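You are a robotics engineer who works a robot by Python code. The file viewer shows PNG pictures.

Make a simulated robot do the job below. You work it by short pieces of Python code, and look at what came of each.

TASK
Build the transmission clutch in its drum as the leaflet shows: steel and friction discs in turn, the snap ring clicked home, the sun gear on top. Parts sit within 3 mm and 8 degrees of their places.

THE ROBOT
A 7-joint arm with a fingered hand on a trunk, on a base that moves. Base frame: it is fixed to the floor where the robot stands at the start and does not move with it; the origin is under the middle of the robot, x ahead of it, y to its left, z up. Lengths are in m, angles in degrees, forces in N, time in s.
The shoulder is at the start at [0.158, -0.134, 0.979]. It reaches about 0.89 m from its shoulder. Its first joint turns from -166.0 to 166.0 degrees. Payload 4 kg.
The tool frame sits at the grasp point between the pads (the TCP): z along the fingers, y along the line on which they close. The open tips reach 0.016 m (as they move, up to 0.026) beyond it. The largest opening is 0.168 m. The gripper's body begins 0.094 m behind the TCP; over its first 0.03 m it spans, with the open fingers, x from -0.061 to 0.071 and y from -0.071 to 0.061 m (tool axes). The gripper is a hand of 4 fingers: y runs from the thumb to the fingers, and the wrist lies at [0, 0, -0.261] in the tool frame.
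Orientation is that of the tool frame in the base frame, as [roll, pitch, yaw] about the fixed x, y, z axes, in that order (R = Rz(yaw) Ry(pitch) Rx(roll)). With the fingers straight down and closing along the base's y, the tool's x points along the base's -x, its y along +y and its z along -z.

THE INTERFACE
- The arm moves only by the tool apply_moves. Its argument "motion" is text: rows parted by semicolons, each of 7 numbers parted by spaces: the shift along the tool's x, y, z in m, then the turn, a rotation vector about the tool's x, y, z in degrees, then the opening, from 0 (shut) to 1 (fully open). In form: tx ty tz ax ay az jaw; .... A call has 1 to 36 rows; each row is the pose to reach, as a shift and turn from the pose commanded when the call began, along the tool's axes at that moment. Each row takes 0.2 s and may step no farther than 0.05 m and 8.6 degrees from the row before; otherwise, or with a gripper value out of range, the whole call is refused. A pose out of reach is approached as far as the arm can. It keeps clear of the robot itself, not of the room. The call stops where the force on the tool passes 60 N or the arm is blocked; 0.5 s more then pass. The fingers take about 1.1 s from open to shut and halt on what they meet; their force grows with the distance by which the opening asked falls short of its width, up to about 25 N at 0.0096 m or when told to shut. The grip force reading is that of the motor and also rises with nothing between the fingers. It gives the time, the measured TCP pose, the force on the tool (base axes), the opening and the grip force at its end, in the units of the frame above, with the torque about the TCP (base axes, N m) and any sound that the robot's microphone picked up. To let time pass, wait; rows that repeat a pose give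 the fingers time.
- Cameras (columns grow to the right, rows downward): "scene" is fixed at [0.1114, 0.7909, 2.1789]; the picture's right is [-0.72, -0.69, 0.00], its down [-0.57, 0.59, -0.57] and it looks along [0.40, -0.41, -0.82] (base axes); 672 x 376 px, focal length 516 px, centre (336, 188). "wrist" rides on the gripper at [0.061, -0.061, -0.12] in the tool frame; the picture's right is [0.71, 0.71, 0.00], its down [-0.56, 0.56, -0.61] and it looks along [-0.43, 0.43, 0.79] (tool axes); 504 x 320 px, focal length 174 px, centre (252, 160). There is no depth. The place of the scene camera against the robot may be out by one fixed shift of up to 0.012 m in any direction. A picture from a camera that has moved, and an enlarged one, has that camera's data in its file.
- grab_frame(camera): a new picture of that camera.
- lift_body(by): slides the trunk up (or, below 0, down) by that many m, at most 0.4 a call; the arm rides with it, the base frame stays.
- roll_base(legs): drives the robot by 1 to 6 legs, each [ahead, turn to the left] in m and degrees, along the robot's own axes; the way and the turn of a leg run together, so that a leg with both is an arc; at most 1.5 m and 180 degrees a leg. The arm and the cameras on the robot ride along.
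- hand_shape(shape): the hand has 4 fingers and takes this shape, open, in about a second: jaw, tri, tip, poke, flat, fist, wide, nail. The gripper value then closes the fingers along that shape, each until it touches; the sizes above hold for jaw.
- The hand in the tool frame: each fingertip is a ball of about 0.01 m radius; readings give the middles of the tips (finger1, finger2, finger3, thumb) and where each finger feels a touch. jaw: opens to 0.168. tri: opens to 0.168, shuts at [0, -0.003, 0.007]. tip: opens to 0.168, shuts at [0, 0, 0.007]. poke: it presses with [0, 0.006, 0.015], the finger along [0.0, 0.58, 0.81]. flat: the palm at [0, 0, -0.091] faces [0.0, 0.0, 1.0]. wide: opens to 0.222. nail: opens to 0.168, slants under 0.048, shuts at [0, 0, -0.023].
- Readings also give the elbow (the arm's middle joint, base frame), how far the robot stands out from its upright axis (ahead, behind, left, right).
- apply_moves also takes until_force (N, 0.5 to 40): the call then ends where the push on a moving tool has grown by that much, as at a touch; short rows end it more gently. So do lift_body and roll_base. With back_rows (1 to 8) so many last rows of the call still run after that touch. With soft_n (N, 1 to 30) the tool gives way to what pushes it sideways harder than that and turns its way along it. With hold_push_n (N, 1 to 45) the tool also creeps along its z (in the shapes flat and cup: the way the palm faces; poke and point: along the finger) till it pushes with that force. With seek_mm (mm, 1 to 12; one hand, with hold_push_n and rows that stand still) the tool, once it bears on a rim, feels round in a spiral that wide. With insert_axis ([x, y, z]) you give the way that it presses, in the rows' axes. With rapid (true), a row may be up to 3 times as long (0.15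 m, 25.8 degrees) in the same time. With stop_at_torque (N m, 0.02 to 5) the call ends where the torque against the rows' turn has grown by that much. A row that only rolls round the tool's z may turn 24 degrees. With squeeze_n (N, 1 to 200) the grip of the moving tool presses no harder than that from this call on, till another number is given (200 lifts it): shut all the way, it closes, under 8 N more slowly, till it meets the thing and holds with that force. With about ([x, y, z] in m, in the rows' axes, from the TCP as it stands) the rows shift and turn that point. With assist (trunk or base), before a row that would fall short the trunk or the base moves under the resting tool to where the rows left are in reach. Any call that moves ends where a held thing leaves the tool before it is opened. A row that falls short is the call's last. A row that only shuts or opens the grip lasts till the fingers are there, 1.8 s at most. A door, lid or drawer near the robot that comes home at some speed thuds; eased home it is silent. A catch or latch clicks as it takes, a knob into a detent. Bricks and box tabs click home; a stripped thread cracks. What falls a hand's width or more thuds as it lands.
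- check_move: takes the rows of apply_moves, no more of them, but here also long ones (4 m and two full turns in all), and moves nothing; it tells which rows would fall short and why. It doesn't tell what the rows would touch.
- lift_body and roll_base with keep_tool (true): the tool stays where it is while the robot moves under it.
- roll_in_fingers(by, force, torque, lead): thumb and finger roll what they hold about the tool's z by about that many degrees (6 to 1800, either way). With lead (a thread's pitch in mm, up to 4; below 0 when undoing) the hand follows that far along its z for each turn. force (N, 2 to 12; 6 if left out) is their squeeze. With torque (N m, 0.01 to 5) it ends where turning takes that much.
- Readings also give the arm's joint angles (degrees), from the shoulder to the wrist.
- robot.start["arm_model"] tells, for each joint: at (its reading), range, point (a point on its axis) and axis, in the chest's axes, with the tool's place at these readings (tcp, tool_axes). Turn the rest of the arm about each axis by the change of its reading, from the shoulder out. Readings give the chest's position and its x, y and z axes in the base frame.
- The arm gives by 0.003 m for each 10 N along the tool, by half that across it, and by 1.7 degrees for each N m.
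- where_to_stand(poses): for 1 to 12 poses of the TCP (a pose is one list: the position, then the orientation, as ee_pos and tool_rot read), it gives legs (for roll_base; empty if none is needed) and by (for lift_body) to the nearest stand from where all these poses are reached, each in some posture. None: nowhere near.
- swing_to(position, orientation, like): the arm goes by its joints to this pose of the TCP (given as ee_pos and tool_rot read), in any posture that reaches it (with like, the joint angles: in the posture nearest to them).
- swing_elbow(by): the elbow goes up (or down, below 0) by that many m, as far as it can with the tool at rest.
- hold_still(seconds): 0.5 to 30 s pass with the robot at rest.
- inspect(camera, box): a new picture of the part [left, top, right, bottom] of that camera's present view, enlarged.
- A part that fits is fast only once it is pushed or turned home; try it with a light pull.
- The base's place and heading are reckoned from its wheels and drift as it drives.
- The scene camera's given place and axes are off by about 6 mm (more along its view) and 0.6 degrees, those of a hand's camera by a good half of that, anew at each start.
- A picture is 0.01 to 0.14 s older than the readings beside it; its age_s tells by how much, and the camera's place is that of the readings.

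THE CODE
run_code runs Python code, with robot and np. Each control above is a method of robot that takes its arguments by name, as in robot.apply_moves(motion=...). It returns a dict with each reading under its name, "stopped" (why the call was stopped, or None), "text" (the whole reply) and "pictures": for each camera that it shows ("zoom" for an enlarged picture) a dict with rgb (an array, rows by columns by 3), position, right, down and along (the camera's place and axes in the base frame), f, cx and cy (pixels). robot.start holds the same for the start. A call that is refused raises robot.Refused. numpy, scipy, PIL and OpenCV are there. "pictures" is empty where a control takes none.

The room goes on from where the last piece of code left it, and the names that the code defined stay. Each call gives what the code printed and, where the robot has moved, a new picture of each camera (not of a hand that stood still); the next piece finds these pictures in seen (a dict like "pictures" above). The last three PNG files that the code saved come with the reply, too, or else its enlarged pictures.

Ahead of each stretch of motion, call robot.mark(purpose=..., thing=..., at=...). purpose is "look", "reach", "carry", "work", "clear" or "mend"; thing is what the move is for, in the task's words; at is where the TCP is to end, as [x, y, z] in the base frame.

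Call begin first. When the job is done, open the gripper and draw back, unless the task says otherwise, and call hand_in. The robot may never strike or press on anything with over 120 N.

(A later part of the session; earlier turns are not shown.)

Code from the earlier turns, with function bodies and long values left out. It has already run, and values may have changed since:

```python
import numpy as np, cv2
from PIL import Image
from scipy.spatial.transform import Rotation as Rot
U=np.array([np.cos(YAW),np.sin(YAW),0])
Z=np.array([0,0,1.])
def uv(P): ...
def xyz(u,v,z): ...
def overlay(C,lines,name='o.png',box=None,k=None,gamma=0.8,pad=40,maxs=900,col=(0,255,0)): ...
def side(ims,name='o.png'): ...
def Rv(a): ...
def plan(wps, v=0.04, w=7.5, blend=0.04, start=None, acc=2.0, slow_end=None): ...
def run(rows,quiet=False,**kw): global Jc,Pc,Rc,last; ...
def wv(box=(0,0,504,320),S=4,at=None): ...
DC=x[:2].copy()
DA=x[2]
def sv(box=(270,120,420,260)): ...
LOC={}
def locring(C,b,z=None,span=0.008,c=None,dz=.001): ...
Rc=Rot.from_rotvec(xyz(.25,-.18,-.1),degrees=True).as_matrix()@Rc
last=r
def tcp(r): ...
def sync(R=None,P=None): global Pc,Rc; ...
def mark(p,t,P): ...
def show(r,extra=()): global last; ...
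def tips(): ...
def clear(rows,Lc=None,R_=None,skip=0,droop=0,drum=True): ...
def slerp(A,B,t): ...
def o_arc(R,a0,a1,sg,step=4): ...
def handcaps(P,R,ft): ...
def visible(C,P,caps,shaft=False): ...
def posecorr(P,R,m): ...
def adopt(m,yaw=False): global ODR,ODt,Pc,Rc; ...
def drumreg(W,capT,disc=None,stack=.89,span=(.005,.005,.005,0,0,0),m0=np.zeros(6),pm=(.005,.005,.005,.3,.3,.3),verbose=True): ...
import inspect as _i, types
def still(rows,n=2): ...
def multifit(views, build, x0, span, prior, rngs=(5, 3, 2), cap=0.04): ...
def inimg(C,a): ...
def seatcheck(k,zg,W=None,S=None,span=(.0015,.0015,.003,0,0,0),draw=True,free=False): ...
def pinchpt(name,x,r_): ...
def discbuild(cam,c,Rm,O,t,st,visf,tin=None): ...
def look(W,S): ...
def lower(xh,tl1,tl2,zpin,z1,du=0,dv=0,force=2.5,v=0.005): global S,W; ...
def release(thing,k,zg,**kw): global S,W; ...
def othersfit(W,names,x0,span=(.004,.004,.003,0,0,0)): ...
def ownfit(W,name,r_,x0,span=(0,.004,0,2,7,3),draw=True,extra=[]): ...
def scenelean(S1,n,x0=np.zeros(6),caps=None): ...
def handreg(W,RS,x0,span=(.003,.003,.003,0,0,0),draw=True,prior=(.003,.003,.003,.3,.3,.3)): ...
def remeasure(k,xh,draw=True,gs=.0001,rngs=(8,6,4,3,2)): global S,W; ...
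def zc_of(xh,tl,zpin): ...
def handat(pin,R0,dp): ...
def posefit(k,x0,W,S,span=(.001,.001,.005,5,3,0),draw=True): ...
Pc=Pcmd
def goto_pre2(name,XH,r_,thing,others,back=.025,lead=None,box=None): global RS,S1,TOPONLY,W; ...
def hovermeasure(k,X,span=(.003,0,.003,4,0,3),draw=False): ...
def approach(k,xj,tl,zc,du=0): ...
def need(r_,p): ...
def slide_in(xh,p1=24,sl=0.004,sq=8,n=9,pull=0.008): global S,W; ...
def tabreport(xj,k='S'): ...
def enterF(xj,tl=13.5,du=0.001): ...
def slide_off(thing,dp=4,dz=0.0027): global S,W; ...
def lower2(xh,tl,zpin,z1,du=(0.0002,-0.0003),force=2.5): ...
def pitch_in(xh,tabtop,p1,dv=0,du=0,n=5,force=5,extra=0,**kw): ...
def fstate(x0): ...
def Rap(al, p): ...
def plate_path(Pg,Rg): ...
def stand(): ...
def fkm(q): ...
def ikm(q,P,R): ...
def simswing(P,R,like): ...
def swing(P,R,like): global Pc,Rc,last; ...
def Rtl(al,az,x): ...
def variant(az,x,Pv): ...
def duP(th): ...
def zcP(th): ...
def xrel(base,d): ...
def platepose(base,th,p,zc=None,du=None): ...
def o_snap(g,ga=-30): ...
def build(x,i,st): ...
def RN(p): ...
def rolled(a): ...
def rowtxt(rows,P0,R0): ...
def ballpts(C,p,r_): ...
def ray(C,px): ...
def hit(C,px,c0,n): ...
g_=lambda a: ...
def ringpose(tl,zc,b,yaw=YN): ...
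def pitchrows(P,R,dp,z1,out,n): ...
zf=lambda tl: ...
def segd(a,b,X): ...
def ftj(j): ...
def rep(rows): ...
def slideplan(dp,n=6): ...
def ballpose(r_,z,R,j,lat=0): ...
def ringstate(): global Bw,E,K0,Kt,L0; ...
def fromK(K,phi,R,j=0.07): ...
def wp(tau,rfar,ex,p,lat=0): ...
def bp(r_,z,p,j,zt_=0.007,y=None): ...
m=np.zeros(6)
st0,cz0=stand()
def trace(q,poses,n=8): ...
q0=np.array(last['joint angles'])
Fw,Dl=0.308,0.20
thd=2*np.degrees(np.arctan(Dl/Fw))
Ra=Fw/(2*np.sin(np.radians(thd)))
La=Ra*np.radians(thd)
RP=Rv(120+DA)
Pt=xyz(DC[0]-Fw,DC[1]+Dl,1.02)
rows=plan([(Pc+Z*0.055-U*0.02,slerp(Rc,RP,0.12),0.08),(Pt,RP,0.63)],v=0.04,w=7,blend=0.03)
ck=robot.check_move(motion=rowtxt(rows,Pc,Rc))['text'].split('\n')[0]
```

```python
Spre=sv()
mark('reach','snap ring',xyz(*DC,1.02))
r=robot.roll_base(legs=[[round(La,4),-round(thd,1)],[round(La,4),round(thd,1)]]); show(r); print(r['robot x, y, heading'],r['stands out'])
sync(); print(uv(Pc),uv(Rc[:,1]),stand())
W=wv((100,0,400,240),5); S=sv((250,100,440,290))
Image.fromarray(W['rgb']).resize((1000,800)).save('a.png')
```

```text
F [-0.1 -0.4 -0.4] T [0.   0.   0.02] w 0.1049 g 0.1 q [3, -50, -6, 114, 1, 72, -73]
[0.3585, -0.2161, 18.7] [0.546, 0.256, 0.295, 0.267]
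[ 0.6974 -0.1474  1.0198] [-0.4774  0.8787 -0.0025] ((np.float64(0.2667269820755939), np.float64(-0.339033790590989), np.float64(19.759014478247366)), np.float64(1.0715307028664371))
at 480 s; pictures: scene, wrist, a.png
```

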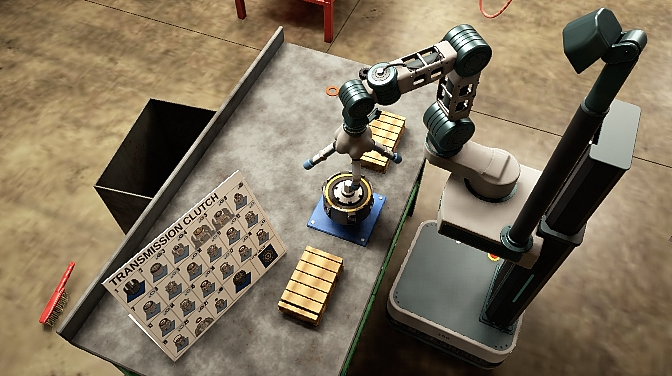

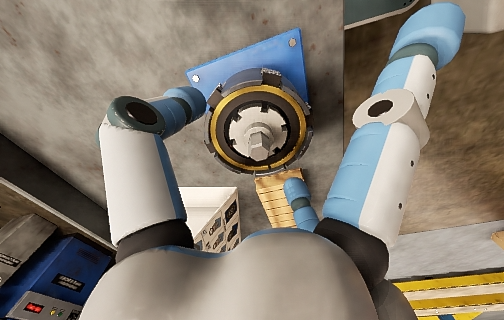

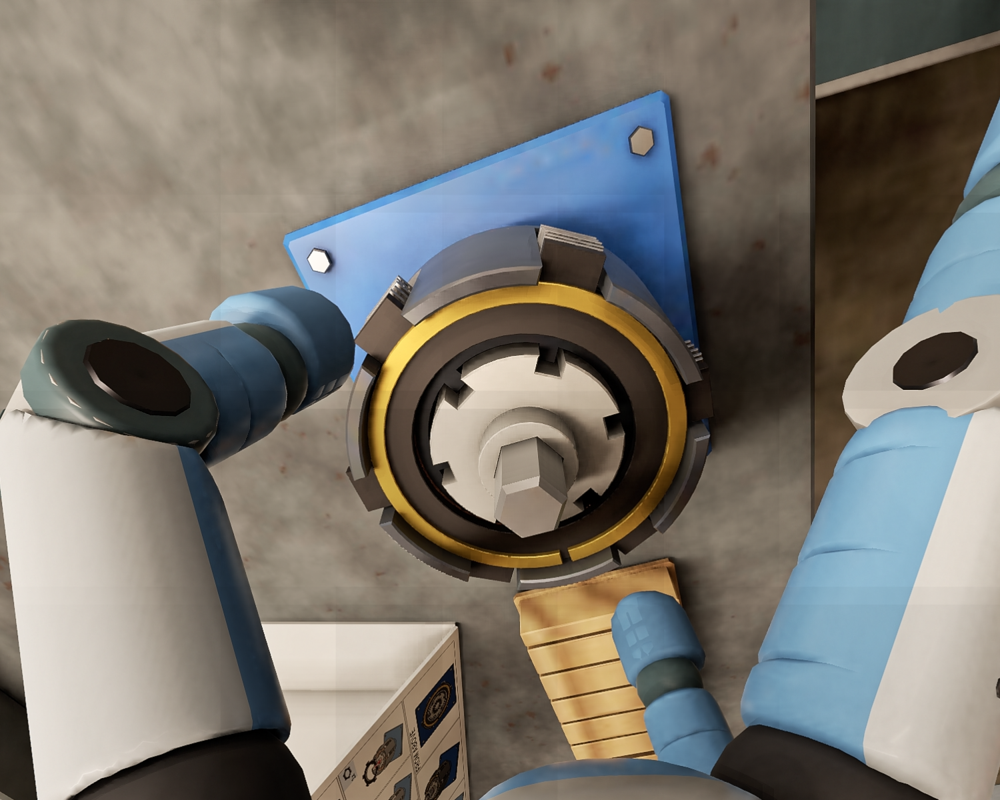

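```python
capW=handcaps(np.zeros(3),np.eye(3),last['fingertips'])
m,X,C=drumreg(W,capW,None,0.924,span=(.02,.02,.004,0,0,3),pm=(.02,.02,.005,.3,.3,3))
m,X,C=drumreg(W,capW,None,0.924,span=(.002,.002,.002,0,0,1),m0=m,pm=(.02,.02,.005,.3,.3,3))
overlay(C,[X],'o.png',k=1.4,pad=40)
```

```text
drumreg n=261 med=0.42 inl=0.85 [-7.1 -0.  -0.5] [ 0.24  0.15 -0.69]
  drumreg n=260 med=0.42 inl=0.86 [-7.  -0.1 -0.5] [ 0.26  0.17 -0.68]
at 480 s; pictures: o.png
```

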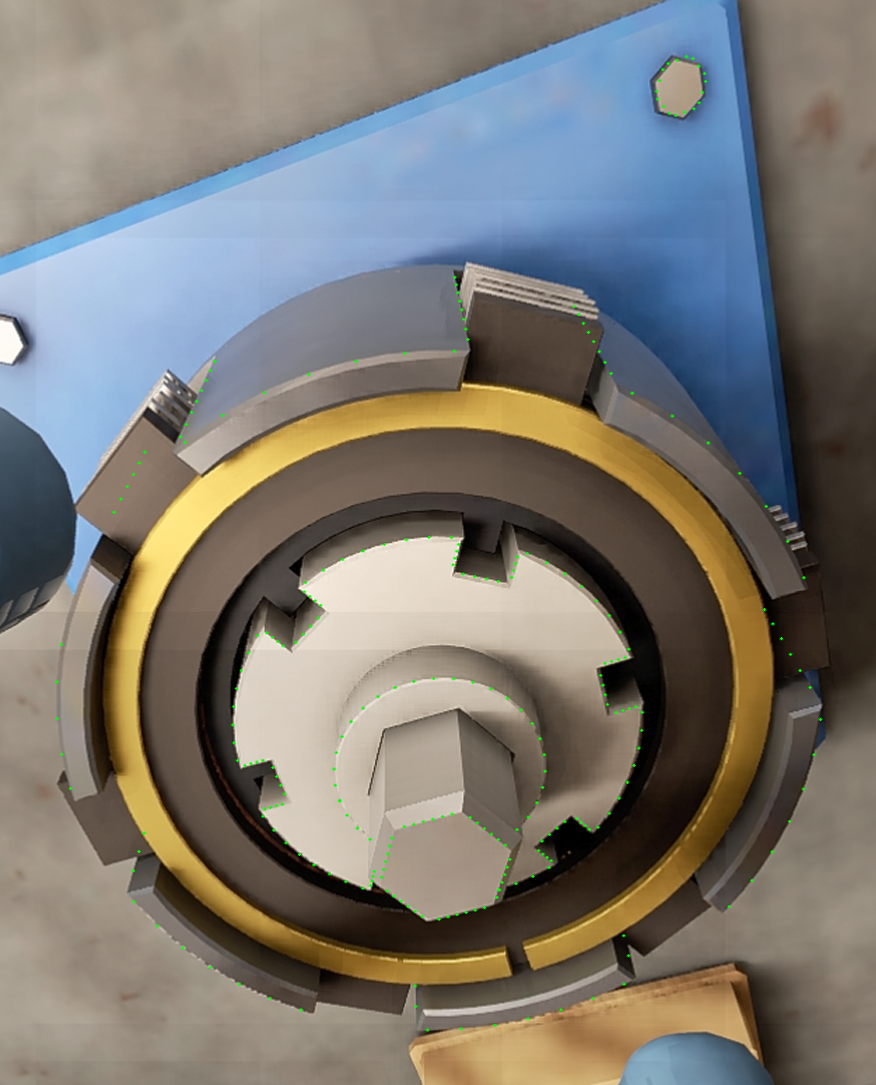

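```python
adopt(m,yaw=True); print(uv(Pc))
rows=plan([(xyz(*DC,0.995),RP,0.64),(xyz(*DC,0.958),RP,0.64)],v=0.02,w=3,blend=0.015,acc=1.5,slow_end=2)
ck=robot.check_move(motion=rowtxt(still(rows,2),Pc,Rc))['text'].split('\n')[0]; print(ck,len(rows))
if 'every row is in reach' in ck:
    mark('reach','snap ring',xyz(*DC,0.942)); r=run(still(rows,2)); tips()
    W=wv((60,0,420,260),5); capW=handcaps(np.zeros(3),np.eye(3),last['fingertips'])
    m,X,C=drumreg(W,capW,None,0.924,span=(.005,.005,.004,0,0,1),pm=(.005,.005,.005,.3,.3,1))
    overlay(C,[X],'o.png',k=.8,pad=140)
    P,R=posecorr(Pc,Rc,m)
    for i in (1,3): b=uv(P+R@np.array(last['fingertips'][i]))-np.r_[DC,0]; print('r %.1f az %.1f z %.4f'%(np.linalg.norm(b[:2])*1000,np.degrees(np.arctan2(b[1],b[0])),b[2]))
```

```text
[ 0.6904 -0.1474  1.0192]
every row is in reach 6
F [-0.1 -0.1 -0.2] T [-0.02 -0.   -0.01] w 0.1067 g 0.1 q [0, -51, 2, 118, 0, 60, -73]
   cam-tcp [ 0.692  -0.1174  0.9564] err mm [ 0.8 -0.3 -1.6] deg [-0.28 -0.07 -0.13]
   tips [0.0003, 0.0627, 0.0073] [-0.0001, -0.0629, 0.0051]
  drumreg n=248 med=0.55 inl=0.78 [ 0.2 -0.3 -1.3] [ 0.16  0.31 -0.01]
r 62.4 az 120.7 z 0.9497
r 63.2 az -59.5 z 0.9513
at 482 s; pictures: scene, wrist, o.png
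```

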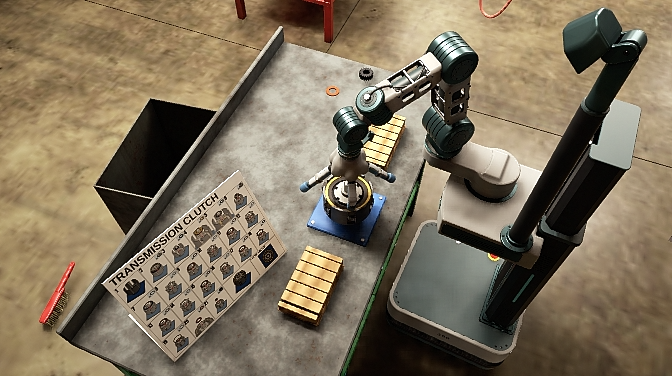

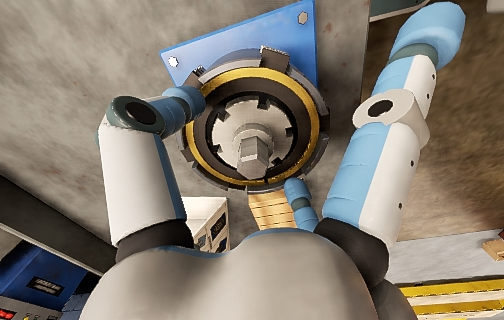

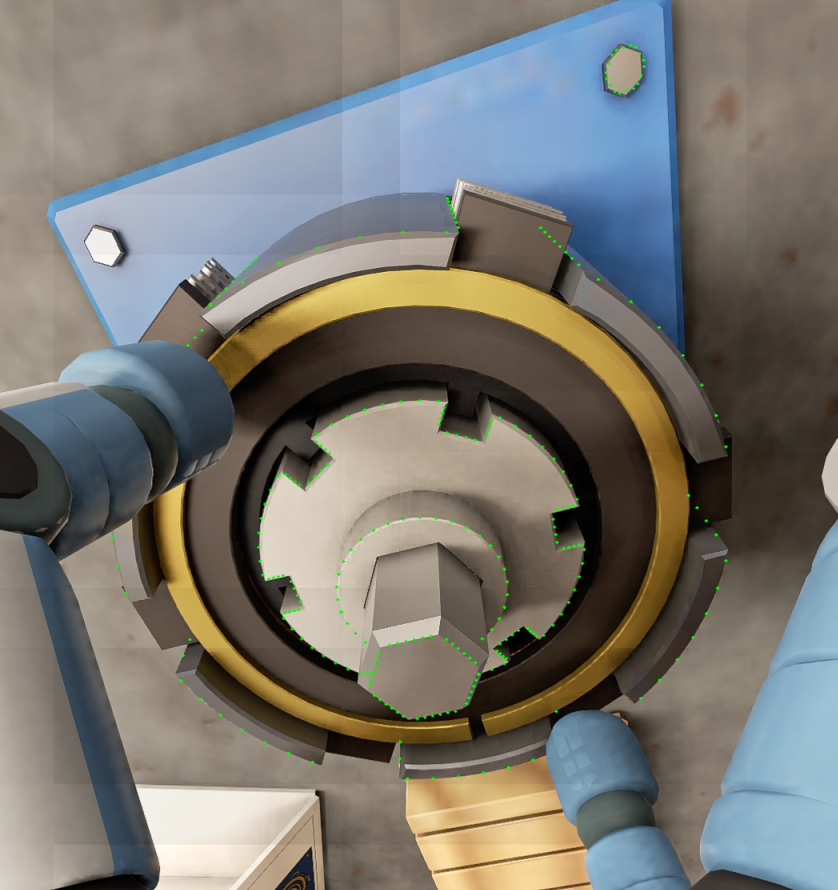

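```python
adopt(m); P0=xyz(*DC,Pc[2])
ds=[0.005,0.010,0.014]+list(np.arange(0.0165,0.036,0.0022))
rows=[(P0-Z*d,RP,0.64) for d in ds]
mark('work','snap ring',xyz(*DC,0.94))
r=run(rows,until_force=28); tips(); print(r['text'])
```

```text
F [-0.9 -1.2  7.8] T [ 0.14  0.1  -0.02] w 0.1086 g 0.1 q [1, -52, 3, 120, 0, 56, -73] STOP stopped in row 10: the force on the tool changed by as much as was asked; t | touch: [None, [0.0009, 0.0625, 0.0151], None, [0.0, -0.0626, 0.0149]] | heard: snap
   cam-tcp [ 0.6927 -0.1178  0.943 ] err mm [ 1.5 -0.7 20.5] deg [ 0.25 -0.64 -0.02]
   tips [0.0003, 0.0627, 0.0073] [-0.0004, -0.063, 0.0071]
clock: 484.8
ee_pos: [0.6875, 0.1446, 0.9437]
tool_rot: [-179.9, 0.7, -128.3]
wrist_force: [-0.4, -1.5, 7.8]
ft_torque: [0.09, 0.14, -0.02]
gripper_width: 0.1086
grip_force: 0.1
shape: tip
fingertips: [[0.124, -0.0001, -0.0125], [0.0003, 0.0627, 0.0073], [-0.1237, 0.0002, -0.0136], [-0.0004, -0.063, 0.0071]]
touch: [-, [0.0009, 0.0625, 0.0151], -, [0.0, -0.0626, 0.0149]]
joint angles: [0.6, -51.6, 3.0, 120.2, 0.5, 56.3, -72.8]
elbow: [0.5959, -0.0988, 1.3303]
joints allow a turn about the tool's z of: [270.0, -100.0]
trunk travel left (down, up): [-0.555, 0.035]
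robot x, y, heading: [0.3585, -0.2161, 18.7]
stands out: [0.543, 0.256, 0.323, 0.267]
chest position: [0.3596, -0.2146, 1.0708]
chest axes: [[0.9491, 0.3149, 0.0004], [-0.3149, 0.9491, 0.0002], [-0.0003, -0.0003, 1.0]]
heard: snap
stopped in row 10: the force on the tool changed by as much as was asked; the commanded pose now lies on the row's line, as far along as the tool got
at 485 s; pictures: scene, wrist
```

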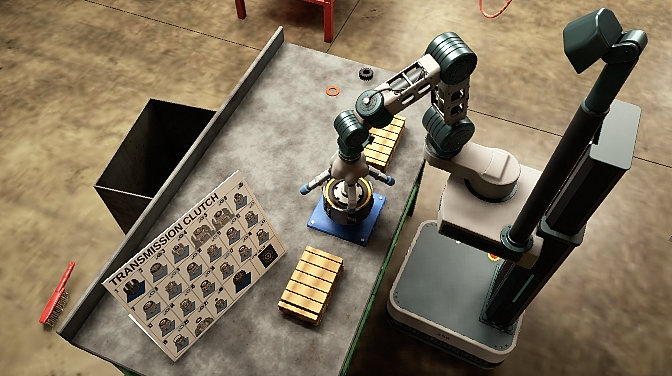

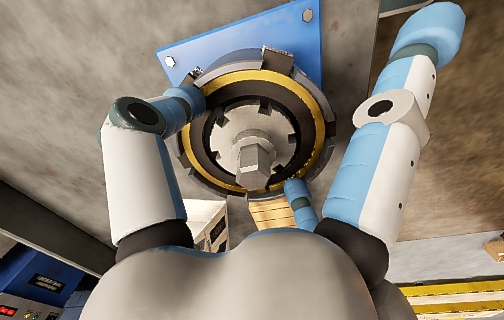

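```python
print(LOC)
sync(RP); RW=Rv(70)
cO=np.array([0.932,-0.580])
rows=plan([(xyz(*DC,1.025),RP,0.64),(xyz(cO[0]-0.03,cO[1]+0.06,0.97),RW,0.8),(xyz(*cO,0.905),RW,0.9)],v=0.042,w=7,blend=[0.025,0.05])
clear(rows,skip=3)
ck=robot.check_move(motion=rowtxt(rows,Pc,Rc))['text'].split('\n')[0]; print(ck,len(rows))
for p,R,j in rows[:6]: print(uv(p).round(3))
```

```text
{'blue': array([ 1.1496, -0.6289,  0.0259,  0.0168,  0.0078]), 'orange': array([ 0.9342, -0.578 ,  0.0238,  0.0144,  0.004 ]), 'yellow': array([ 0.9451, -0.1858,  0.0318,  0.0167,  0.0042]), 'bearing': array([ 1.1418, -0.1463,  0.0278,  0.0167,  0.0042])}
clear hand 46@3 rows 17
every row is in reach 17
[ 0.692 -0.118  0.959]
[ 0.692 -0.117  0.992]
[ 0.7   -0.133  1.022]
[ 0.719 -0.169  1.018]
[ 0.737 -0.205  1.013]
[ 0.756 -0.241  1.008]
at 485 s; pictures: scene, wrist
```

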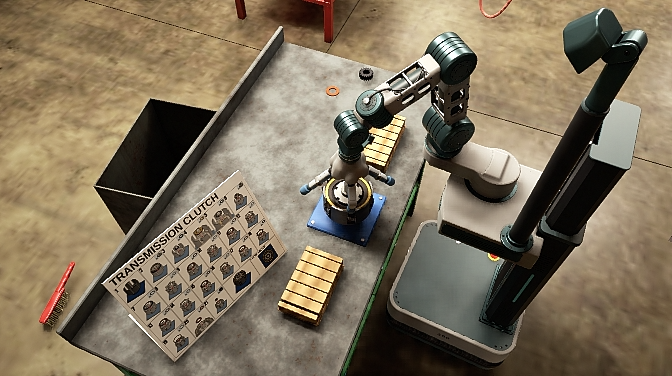

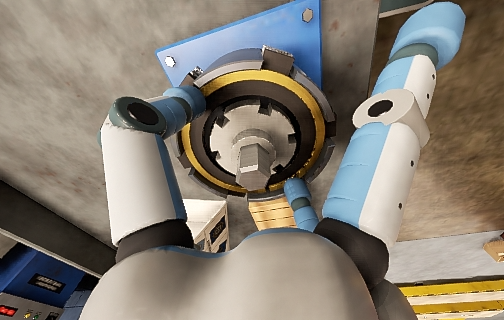

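```python
mark('clear','snap ring',xyz(*DC,1.02)); 
mark('reach','orange washer',xyz(*cO,0.84))
r=run(rows)
r=robot.hand_shape(shape='jaw'); show(r); Jc=1.0
Pm,Rm_=tcp(r); print(uv(Pm-Pc)*1000)
W=wv((100,0,400,240),6); S=sv()
bO=LOC['orange']
q,L=locring(W,bO,c=cO,span=0.012); print(q)
overlay(W,L,'o.png',k=1.5,pad=150)
xs,_=seatcheck('N',0.9229,None,S,span=(.0015,.0015,.003,0,0,0),draw=False) if False else (None,None)
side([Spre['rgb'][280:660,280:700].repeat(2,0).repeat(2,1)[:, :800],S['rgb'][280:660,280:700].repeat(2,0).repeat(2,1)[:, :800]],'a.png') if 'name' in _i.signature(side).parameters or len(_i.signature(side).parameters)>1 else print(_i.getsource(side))
```

```text
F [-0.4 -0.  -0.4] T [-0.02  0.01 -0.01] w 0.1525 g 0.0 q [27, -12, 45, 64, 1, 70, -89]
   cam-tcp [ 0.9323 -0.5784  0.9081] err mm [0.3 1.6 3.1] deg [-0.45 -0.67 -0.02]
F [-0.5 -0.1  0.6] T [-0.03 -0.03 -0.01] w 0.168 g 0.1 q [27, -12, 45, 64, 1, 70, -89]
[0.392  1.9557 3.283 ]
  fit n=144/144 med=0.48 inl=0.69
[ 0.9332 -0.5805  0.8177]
at 490 s; pictures: scene, wrist, o.png, a.png
```

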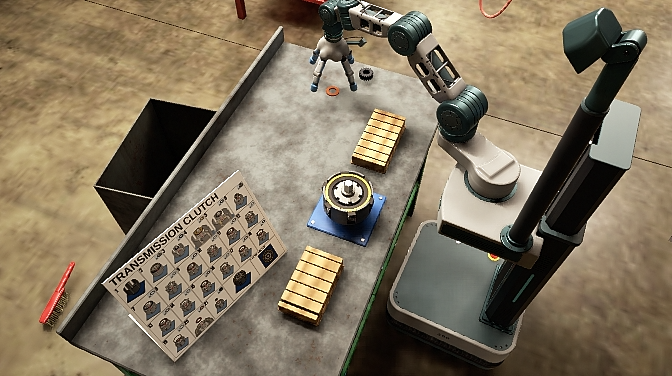

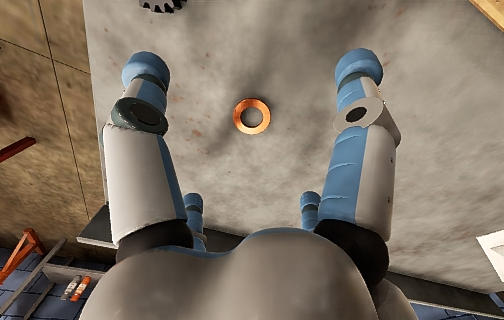

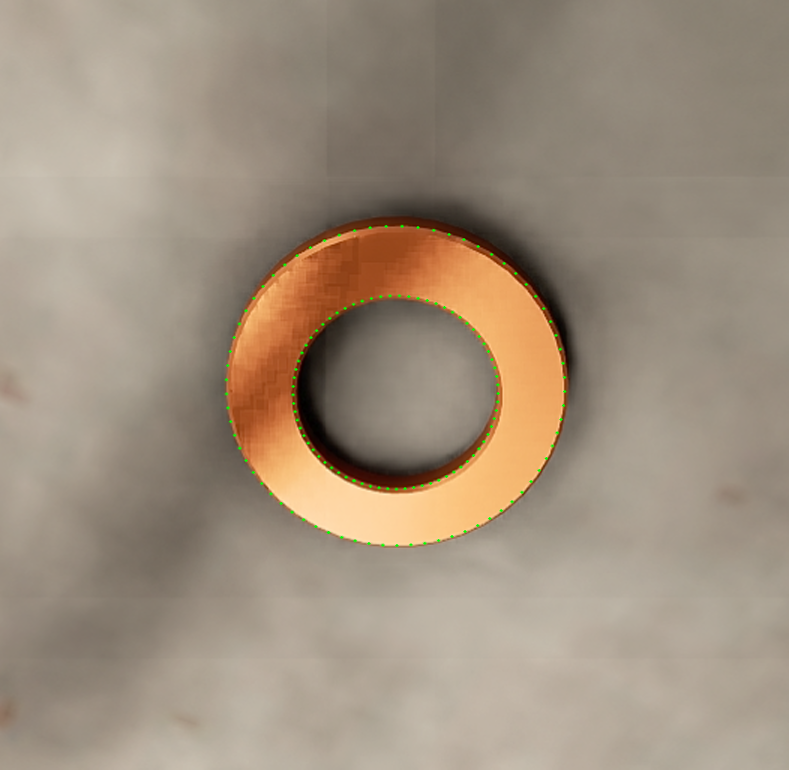

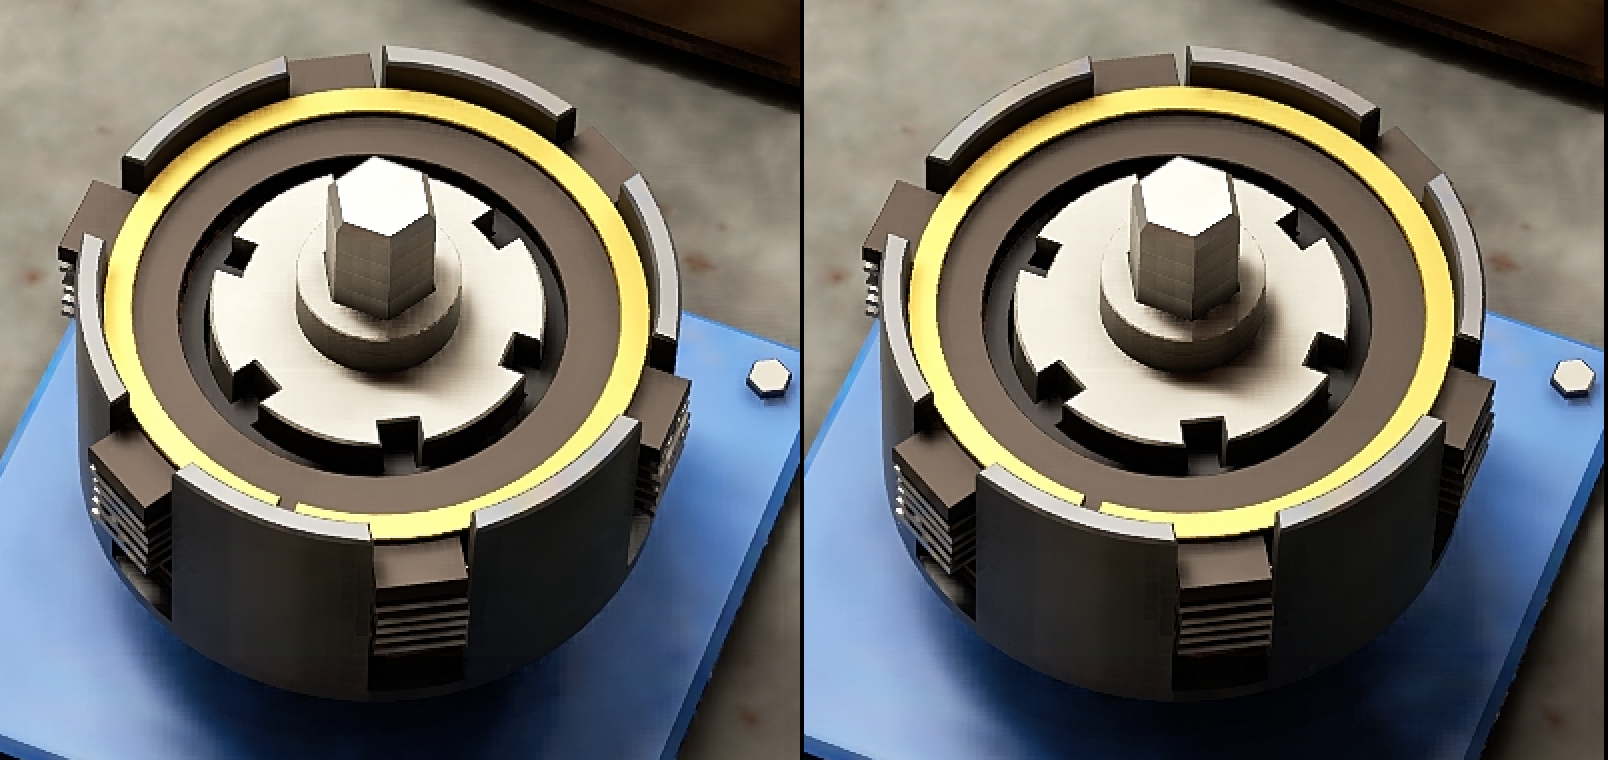

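```python
jO=(0.0236+0.0045-0.009)/0.084
c=np.array([0.9325,-0.5800])
rows=plan([(xyz(*c,0.875),RW,0.4),(xyz(*c,0.850),RW,jO)],v=0.014,blend=0.005,acc=1.5,slow_end=2)
ck=robot.check_move(motion=rowtxt(still(rows,2),Pc,Rc))['text'].split('\n')[0]; print(ck,len(rows))
if 'every row is in reach' in ck:
    r=run(still(rows,2)); print(r['fingertips'])
    W=wv((150,0,360,220),6)
    q,L=locring(W,np.r_[c,0.0236,0.0144,0.004],c=c,z=0.822,span=0.005,dz=.003); print(q)
    overlay(W,L,'o.png',k=1.0,pad=250)
```

```text
every row is in reach 6
F [-0.4 -0.2 -0.2] T [-0.01  0.    0.  ] w 0.0443 g 1.5 q [27, -12, 50, 68, 1, 62, -89]
   cam-tcp [ 0.9324 -0.5797  0.8529] err mm [-0.1  0.3  2.9] deg [-0.53 -0.65 -0.01]
[[0.0319, 0.0005, 0.0074], [-0.0003, 0.0332, 0.0063], [-0.0323, 0.0002, 0.0063], [0.0004, -0.0303, 0.0074]]
  fit n=127/144 med=0.74 inl=0.61
[ 0.9341 -0.5792  0.8187]
at 492 s; pictures: scene, wrist, o.png
```

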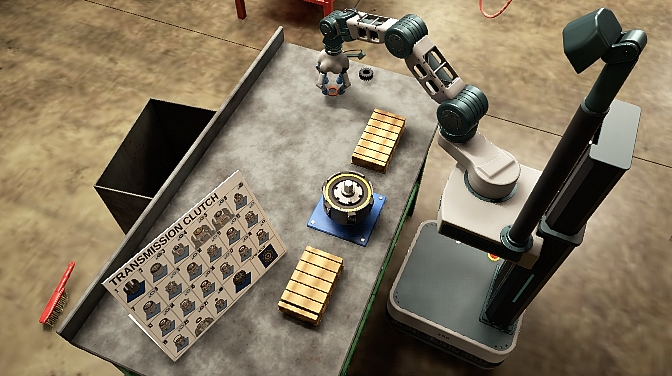

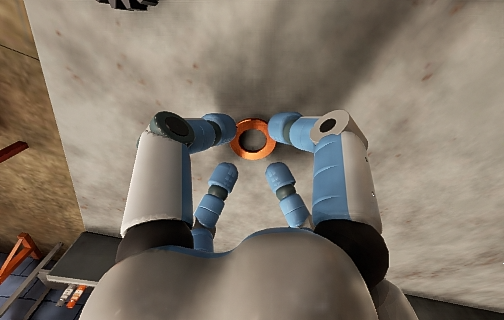

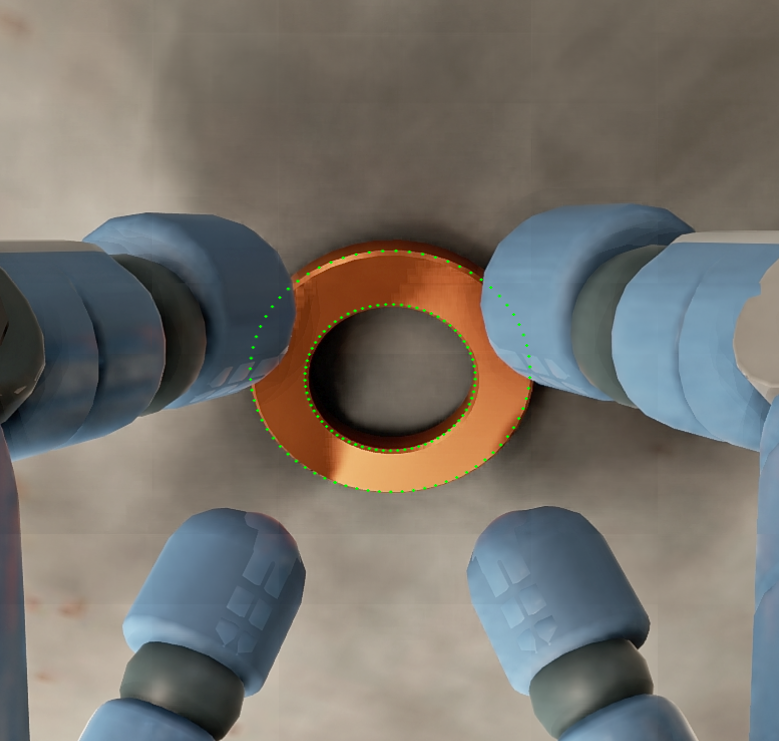

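```python
c=c+[0.0013,0.0006]
rows=[(xyz(*c,z),RW,jO) for z in [0.846,0.843]+list(np.arange(0.841,0.8305,-0.001))]
r=run(rows,until_force=2.4); print(r['fingertips'],r.get('touch'))
W=wv((150,0,360,220),6); Image.fromarray(W['rgb'][500:1300,200:1060]).save('a.png')
```

```text
F [0.6 0.5 1.7] T [0.01 0.02 0.03] w 0.0384 g 0.0 q [27, -12, 51, 68, 0, 60, -89] STOP stopped in row 12: the force on the tool changed by as much as was asked; t | touch: [[0.0243, 0.0, 0.0137], [0.0001, 0.0241, 0.0133], None, None]
   cam-tcp [ 0.9335 -0.5796  0.838 ] err mm [-0.3 -0.2  7. ] deg [-0.49 -0.66  0.03]
[[0.0275, 0.0004, 0.0064], [0.0004, 0.0274, 0.007], [-0.0284, 0.0006, 0.0066], [0.0003, -0.0286, 0.007]] [[0.0243, 0.0, 0.0137], [0.0001, 0.0241, 0.0133], None, None]
at 495 s; pictures: scene, wrist, a.png
```

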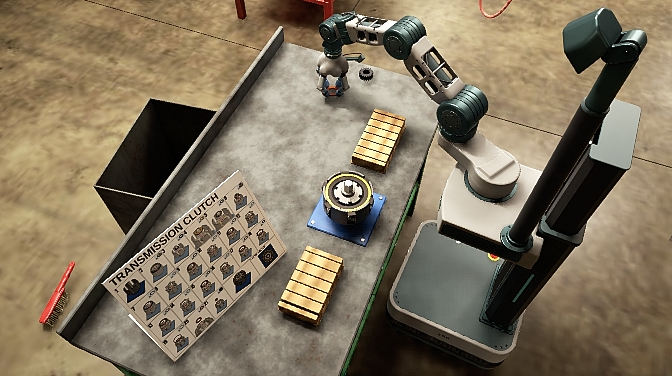

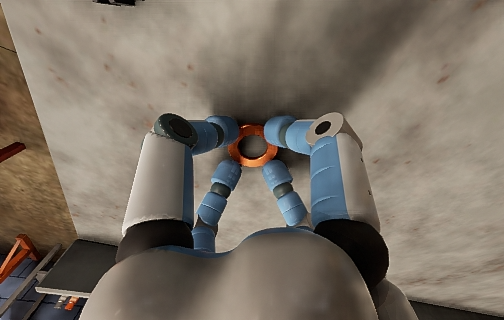

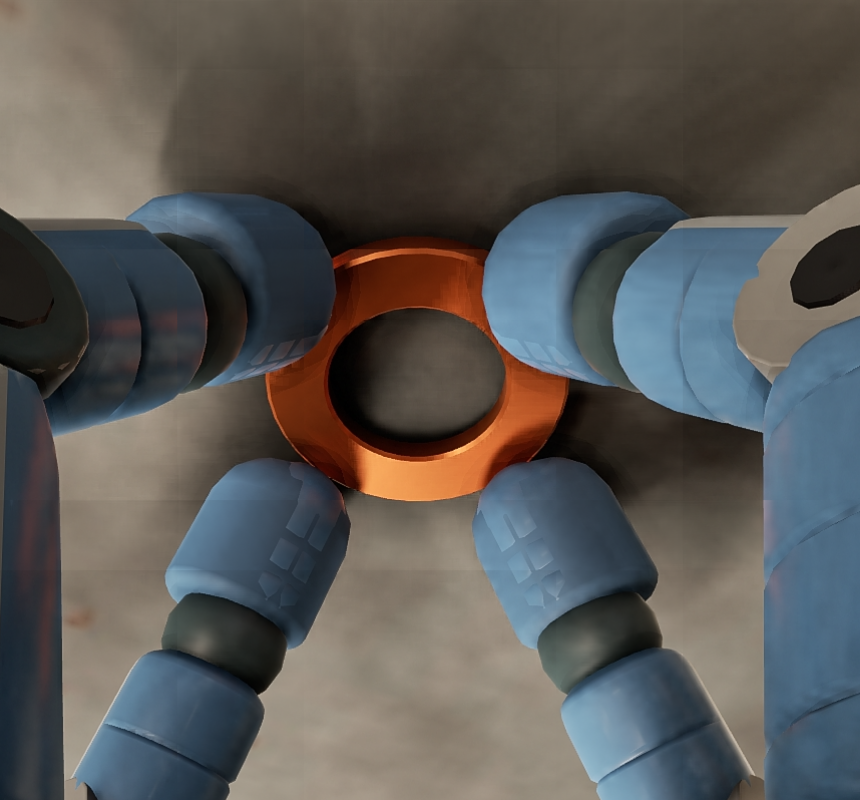

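```python
sync(RW)
r=run([(Pc+Z*.0004,RW,0.0)]*2,squeeze_n=4); print(r['fingertips'])
mark('carry','orange washer',xyz(*DC,0.96))
P=Pc.copy(); r=run([(P+Z*d,RW,0.) for d in (0.0015,0.004,0.009,0.016)]); print(r['fingertips'])
W=wv((150,0,360,220),6); Image.fromarray(W['rgb'][500:1300,200:1060]).save('a.png')
```

```text
F [-0.2  0.7  3.7] T [-0.03  0.03  0.04] w 0.0259 g 3.9 q [27, -12, 51, 68, 0, 61, -89] | touch: [[0.0248, 0.0019, 0.0167], [-0.0023, 0.0241, 0.0174], [-0.0238, -0.0028, 0.0172], [0.0047, -0.0234, 0.0185]]
   cam-tcp [ 0.9338 -0.5796  0.8402] err mm [ 0.3 -0.1  1.8] deg [-0.51 -0.69  0.01]
[[0.0244, 0.0002, 0.0068], [0.0002, 0.0236, 0.007], [-0.0219, 0.0, 0.0071], [-0.0004, -0.0226, 0.0071]]
F [-0.7  0.2 -0.5] T [0.02 0.02 0.  ] w 0.026 g 3.8 q [27, -12, 50, 67, 1, 62, -89] | touch: [[0.0247, 0.0049, 0.0172], [-0.0027, 0.0243, 0.0178], [-0.0224, -0.0024, 0.0181], [0.0049, -0.0233, 0.0187]]
   cam-tcp [ 0.9344 -0.5796  0.8547] err mm [ 0.9 -0.1  0.3] deg [-0.58 -0.65  0.06]
[[0.0244, 0.0002, 0.0068], [0.0002, 0.0236, 0.007], [-0.0219, 0.0, 0.0071], [0.0001, -0.0215, 0.007]]
at 497 s; pictures: scene, wrist, a.png
```

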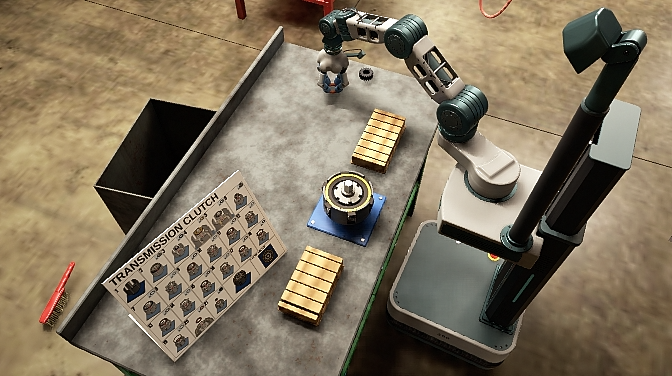

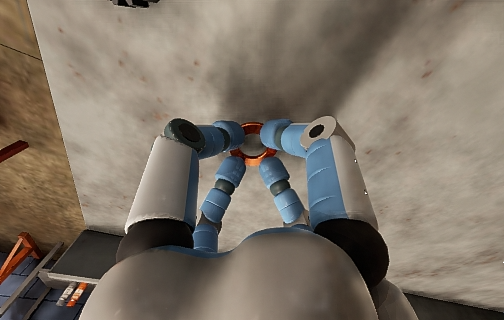

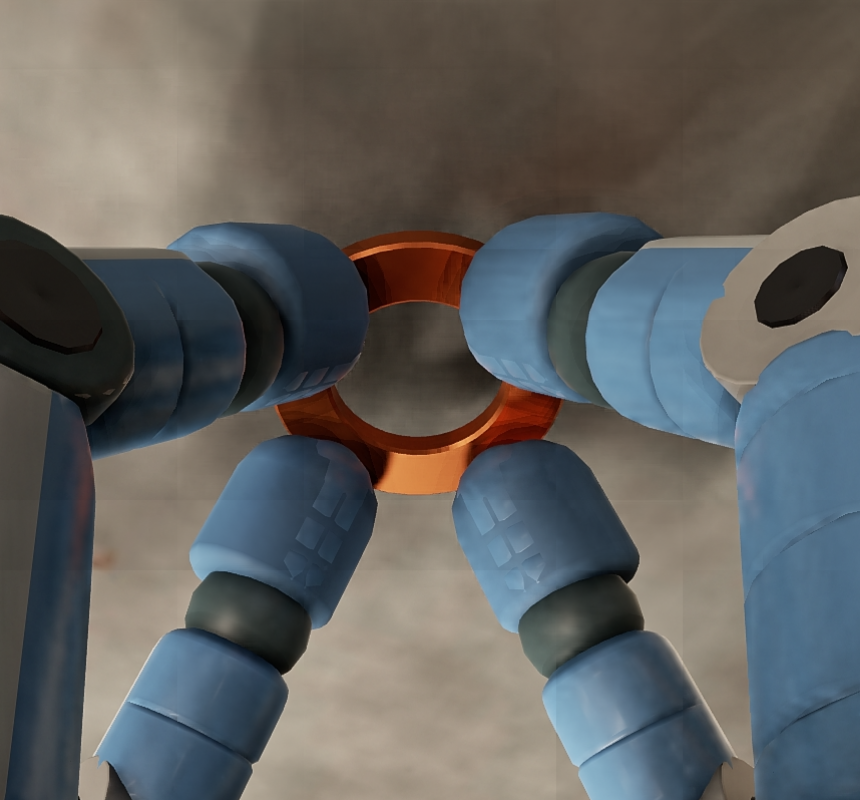

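```python
RO_=Rv(135+DA)
rows=plan([(Pc+Z*0.07,RW,0),(xyz(DC[0]+0.04,DC[1]-0.08,1.02),slerp(RW,RO_,0.85),0),(xyz(*DC,1.012),RO_,0),(xyz(*DC,0.999),RO_,0)],v=0.034,w=6,blend=[0.04,0.03,0.008],slow_end=3)
ck=robot.check_move(motion=rowtxt(still(rows,2),Pc,Rc))['text'].split('\n')[0]; print(ck,len(rows))
if 'every row is in reach' in ck:
    r=run(still(rows,2)); print(r['fingertips'])
    W=wv((100,0,400,240),6); capW=handcaps(np.zeros(3),np.eye(3),last['fingertips'])
    m,X,C=drumreg(W,capW,(np.array([0,0,.018]),np.eye(3),.0,.024),0.924,span=(.006,.006,.004,0,0,1),pm=(.005,.005,.005,.3,.3,1))
    overlay(C,[X],'o.png',k=1.0,pad=40)
```

```text
every row is in reach 21
F [ 0.2  0.2 -0.3] T [ 0.01 -0.02 -0.03] w 0.026 g 4.1 q [-1, -50, -1, 115, 2, 67, -89] | touch: [[0.0245, 0.0039, 0.0169], [-0.0029, 0.0239, 0.0185], [-0.0225, -0.0017, 0.0168], [0.005, -0.0229, 0.0174]]
   cam-tcp [ 0.6913 -0.1169  0.9921] err mm [ 0.1  0.2 -6.9] deg [-0.61 -0.4  -0.03]
[[0.0244, 0.0002, 0.0068], [0.0002, 0.0236, 0.007], [-0.0219, 0.0, 0.0071], [0.0001, -0.0215, 0.007]]
  drumreg n=130 med=0.47 inl=0.86 [ 0.3  0.3 -6.2] [-0.12  0.33  0.11]
at 502 s; pictures: scene, wrist, o.png
```

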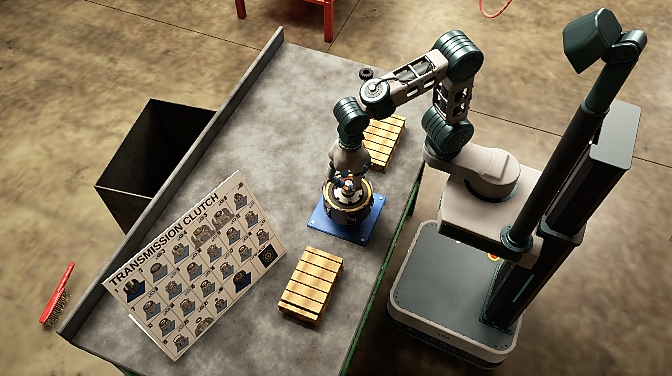

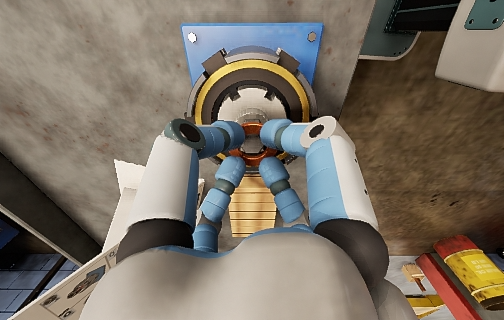

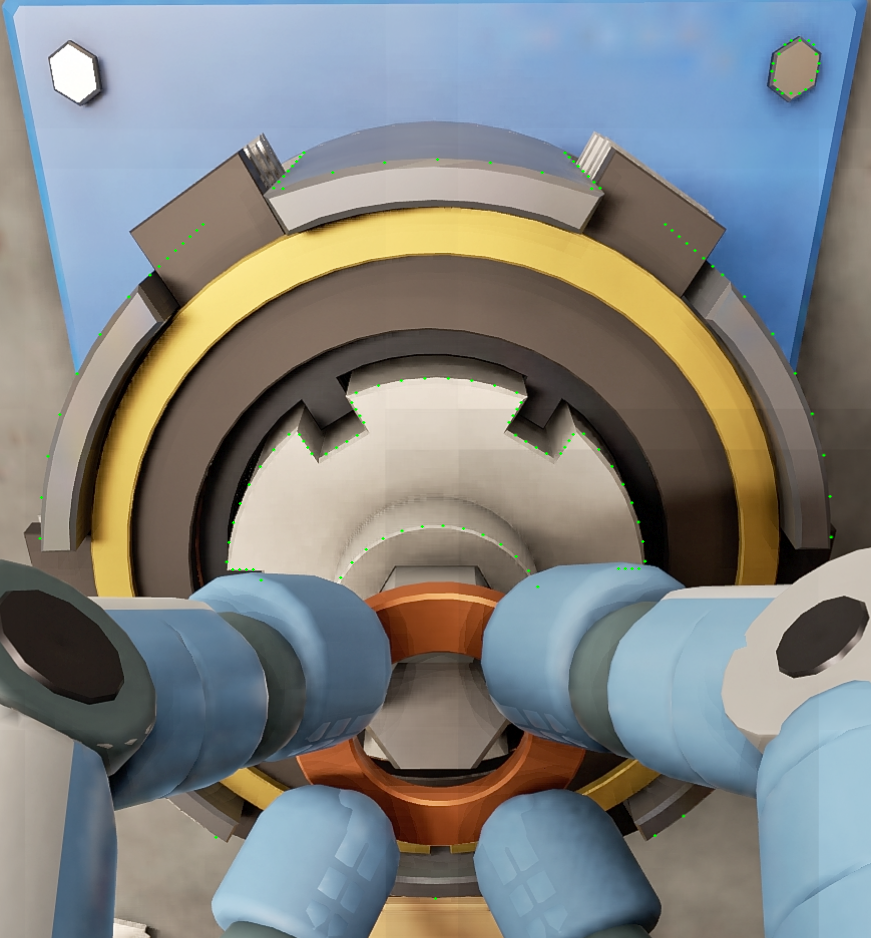

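```python
Ow=np.vstack([o_arc(0.0236,0,360,1,4),o_arc(0.0144,0,360,-1,5)])
capT=[(a,b,r_-0.002) for a,b,r_ in capW]
def wb(x,i,st):
    Rm=Rot.from_rotvec([x[3],x[4],0],degrees=True).as_matrix()@np.diag([1,-1,-1.]); 
    O=np.vstack([o_arc(x[5],0,360,1,4),o_arc(x[6],0,360,-1,5)])
    return discbuild(C['position'],np.array(x[:3]),Rm,O,0.004,st,lambda a:visible(C,a,capT)&inimg(C,a))
x,txt,L=multifit([C],wb,np.r_[0.001,0.0007,0.0178,0,0,.0236,.0144],(.002,.002,.001,0,0,0,0),[.002,.002,.0007,2,2,.0002,.0003])
print(txt,x[:3]*1000,x[3:5],x[5:]*1000)
P,R=posecorr(Pc,Rc,m); cO_=uv(P+R@x[:3])-np.r_[DC,0]; print(cO_)
overlay(C,L,'o.png',k=2.2,pad=40)
```

```text
n=65/66 med=0.24 inl=0.92; [ 1.1037 -0.4502 17.8487] [1.0181 0.621 ] [23.079  14.4474]
[-0.0002 -0.0009  0.975 ]
at 502 s; pictures: o.png
```

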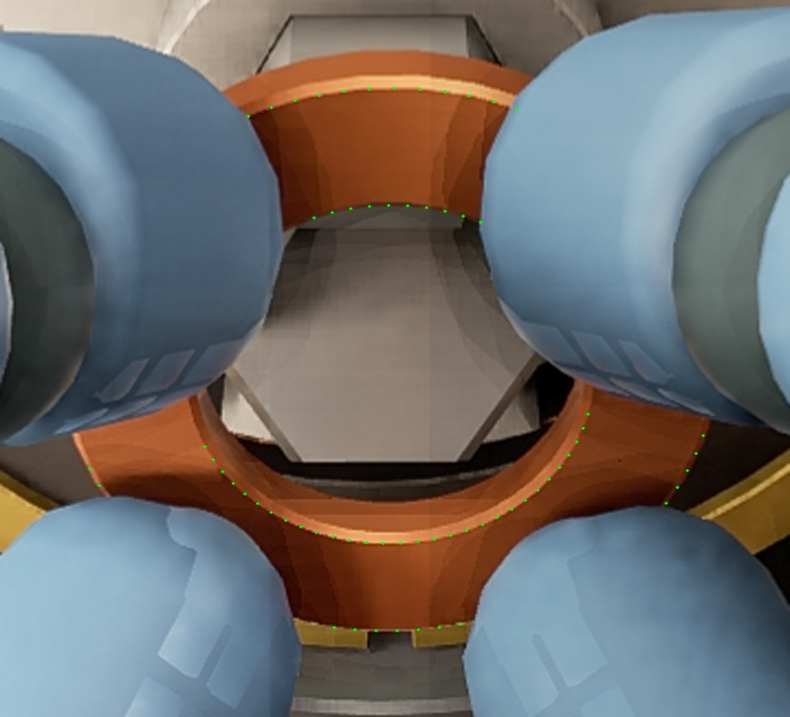

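```python
adopt(m); P0=Pc+xyz(0.0002,0.0006,0); R0=Rc.copy()
rows=[(P0-Z*d,R0,0) for d in (0.0005,0.002,0.004,0.007,0.011,0.0155,0.020,0.024,0.027,0.0295,0.031,0.0325,0.034)]
mark('carry','orange washer',P0-Z*0.032)
r=run(rows,until_force=3); print(r['fingertips'])
W=wv((100,0,400,240),5); S=sv(); look(W,S)
```

```text
F [ 0.4 -0.7  0.8] T [-0.02  0.01 -0.01] w 0.0261 g 4.3 q [-1, -50, -1, 115, 2, 67, -89] STOP stopped in row 3: the force on the tool changed by as much as was asked; th | touch: [[0.0252, 0.0041, 0.0171], [-0.0023, 0.0241, 0.0178], [-0.0224, -0.0023, 0.0173], [0.0044, -0.0224, 0.0174]]
   cam-tcp [ 0.6919 -0.1166  0.9876] err mm [ 0.2 -0.5 28.8] deg [-0.5  -0.74 -0.16]
[[0.0244, 0.0002, 0.0068], [0.0002, 0.0236, 0.007], [-0.0219, 0.0, 0.0071], [0.0001, -0.0215, 0.007]]
at 503 s; pictures: scene, wrist, o.png
```

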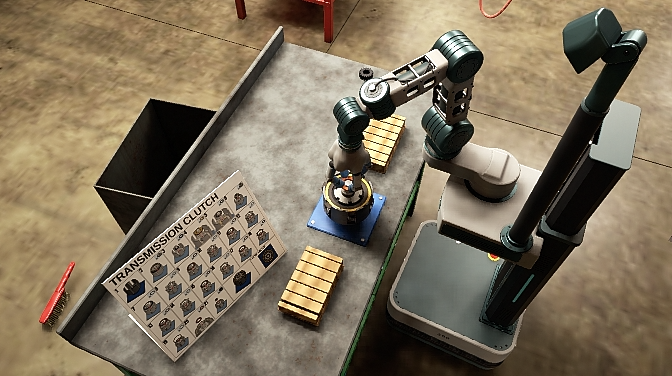

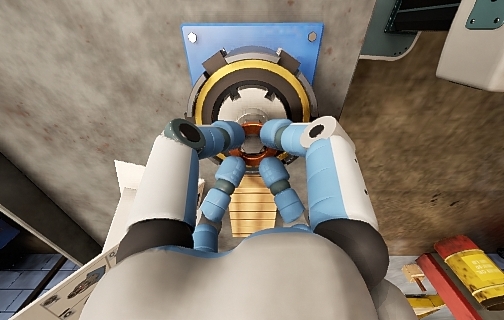

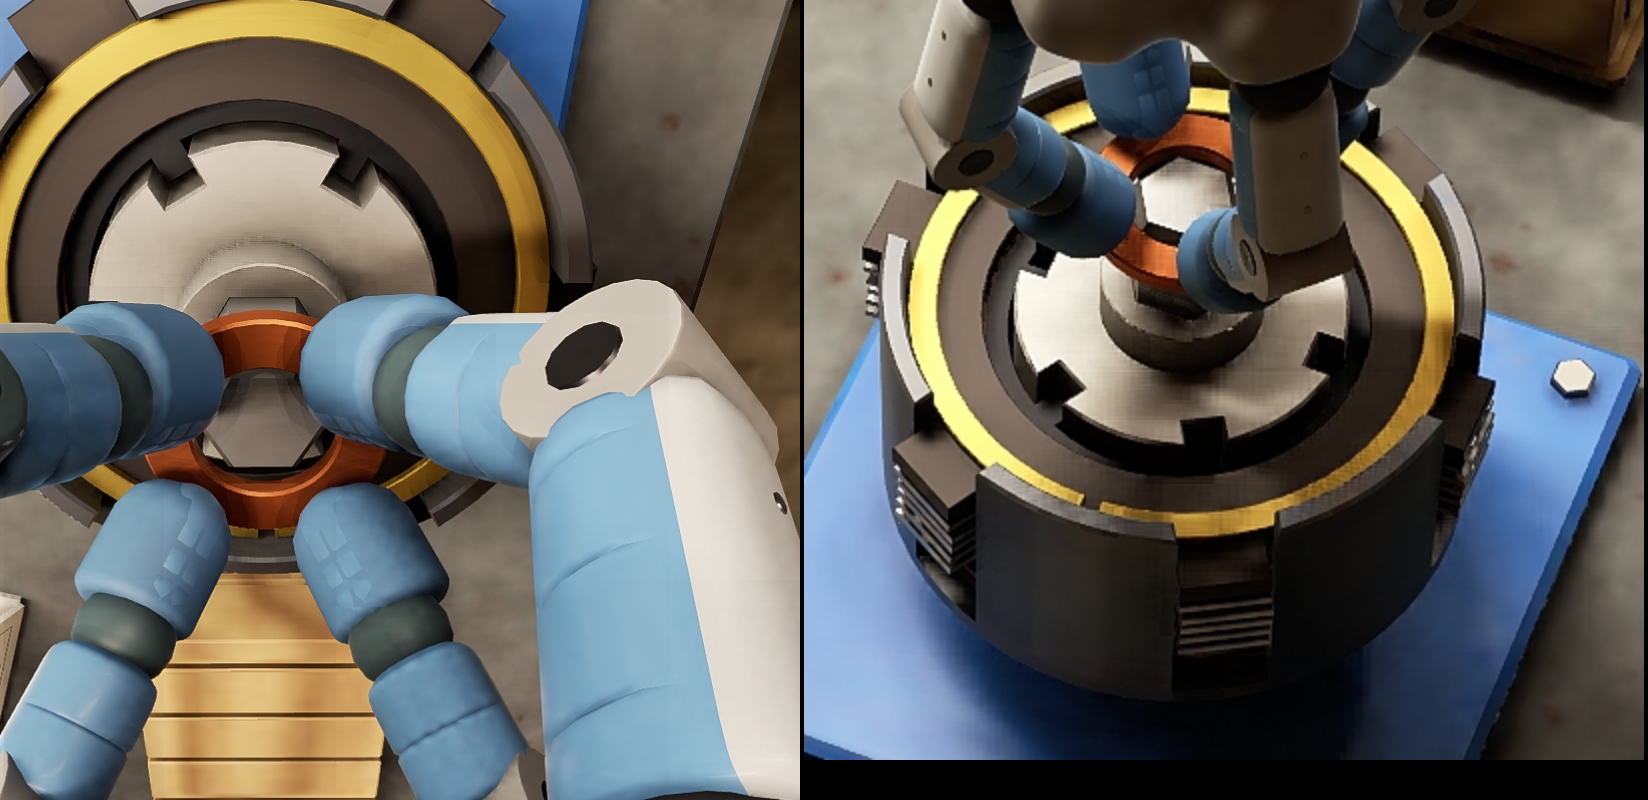

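```python
P0=Pc+xyz(0.0001,-0.0008,0); R0=Rc.copy(); print(uv(Pc))
zs=[0.9875,0.986,0.9835,0.980,0.976,0.972,0.968,0.965,0.963,0.9615,0.960,0.9585]
rows=[(np.r_[P0[:2],z],R0,0) for z in zs]
r=run(rows,until_force=5); print(r['fingertips'])
W=wv((100,0,400,240),5); S=sv(); look(W,S)
```

```text
[ 0.6919 -0.1166  0.9876]
F [ 1.4 -1.4  0.6] T [-0.05 -0.04  0.02] w 0.0267 g 4.0 q [-1, -50, -1, 115, 2, 67, -89] STOP stopped in row 4: the force on the tool changed by as much as was asked; th | touch: [[0.0246, 0.0039, 0.0167], [-0.0028, 0.0234, 0.0178], [-0.0223, -0.001, 0.0164], [0.0038, -0.0229, 0.017]]
   cam-tcp [ 0.6911 -0.1173  0.9865] err mm [-0.9  0.2 28. ] deg [-0.06 -0.05  0.03]
[[0.0244, 0.0002, 0.0068], [0.0001, 0.0232, 0.0069], [-0.0219, 0.0, 0.0071], [0.0001, -0.0215, 0.007]]
at 504 s; pictures: scene, wrist, o.png
```

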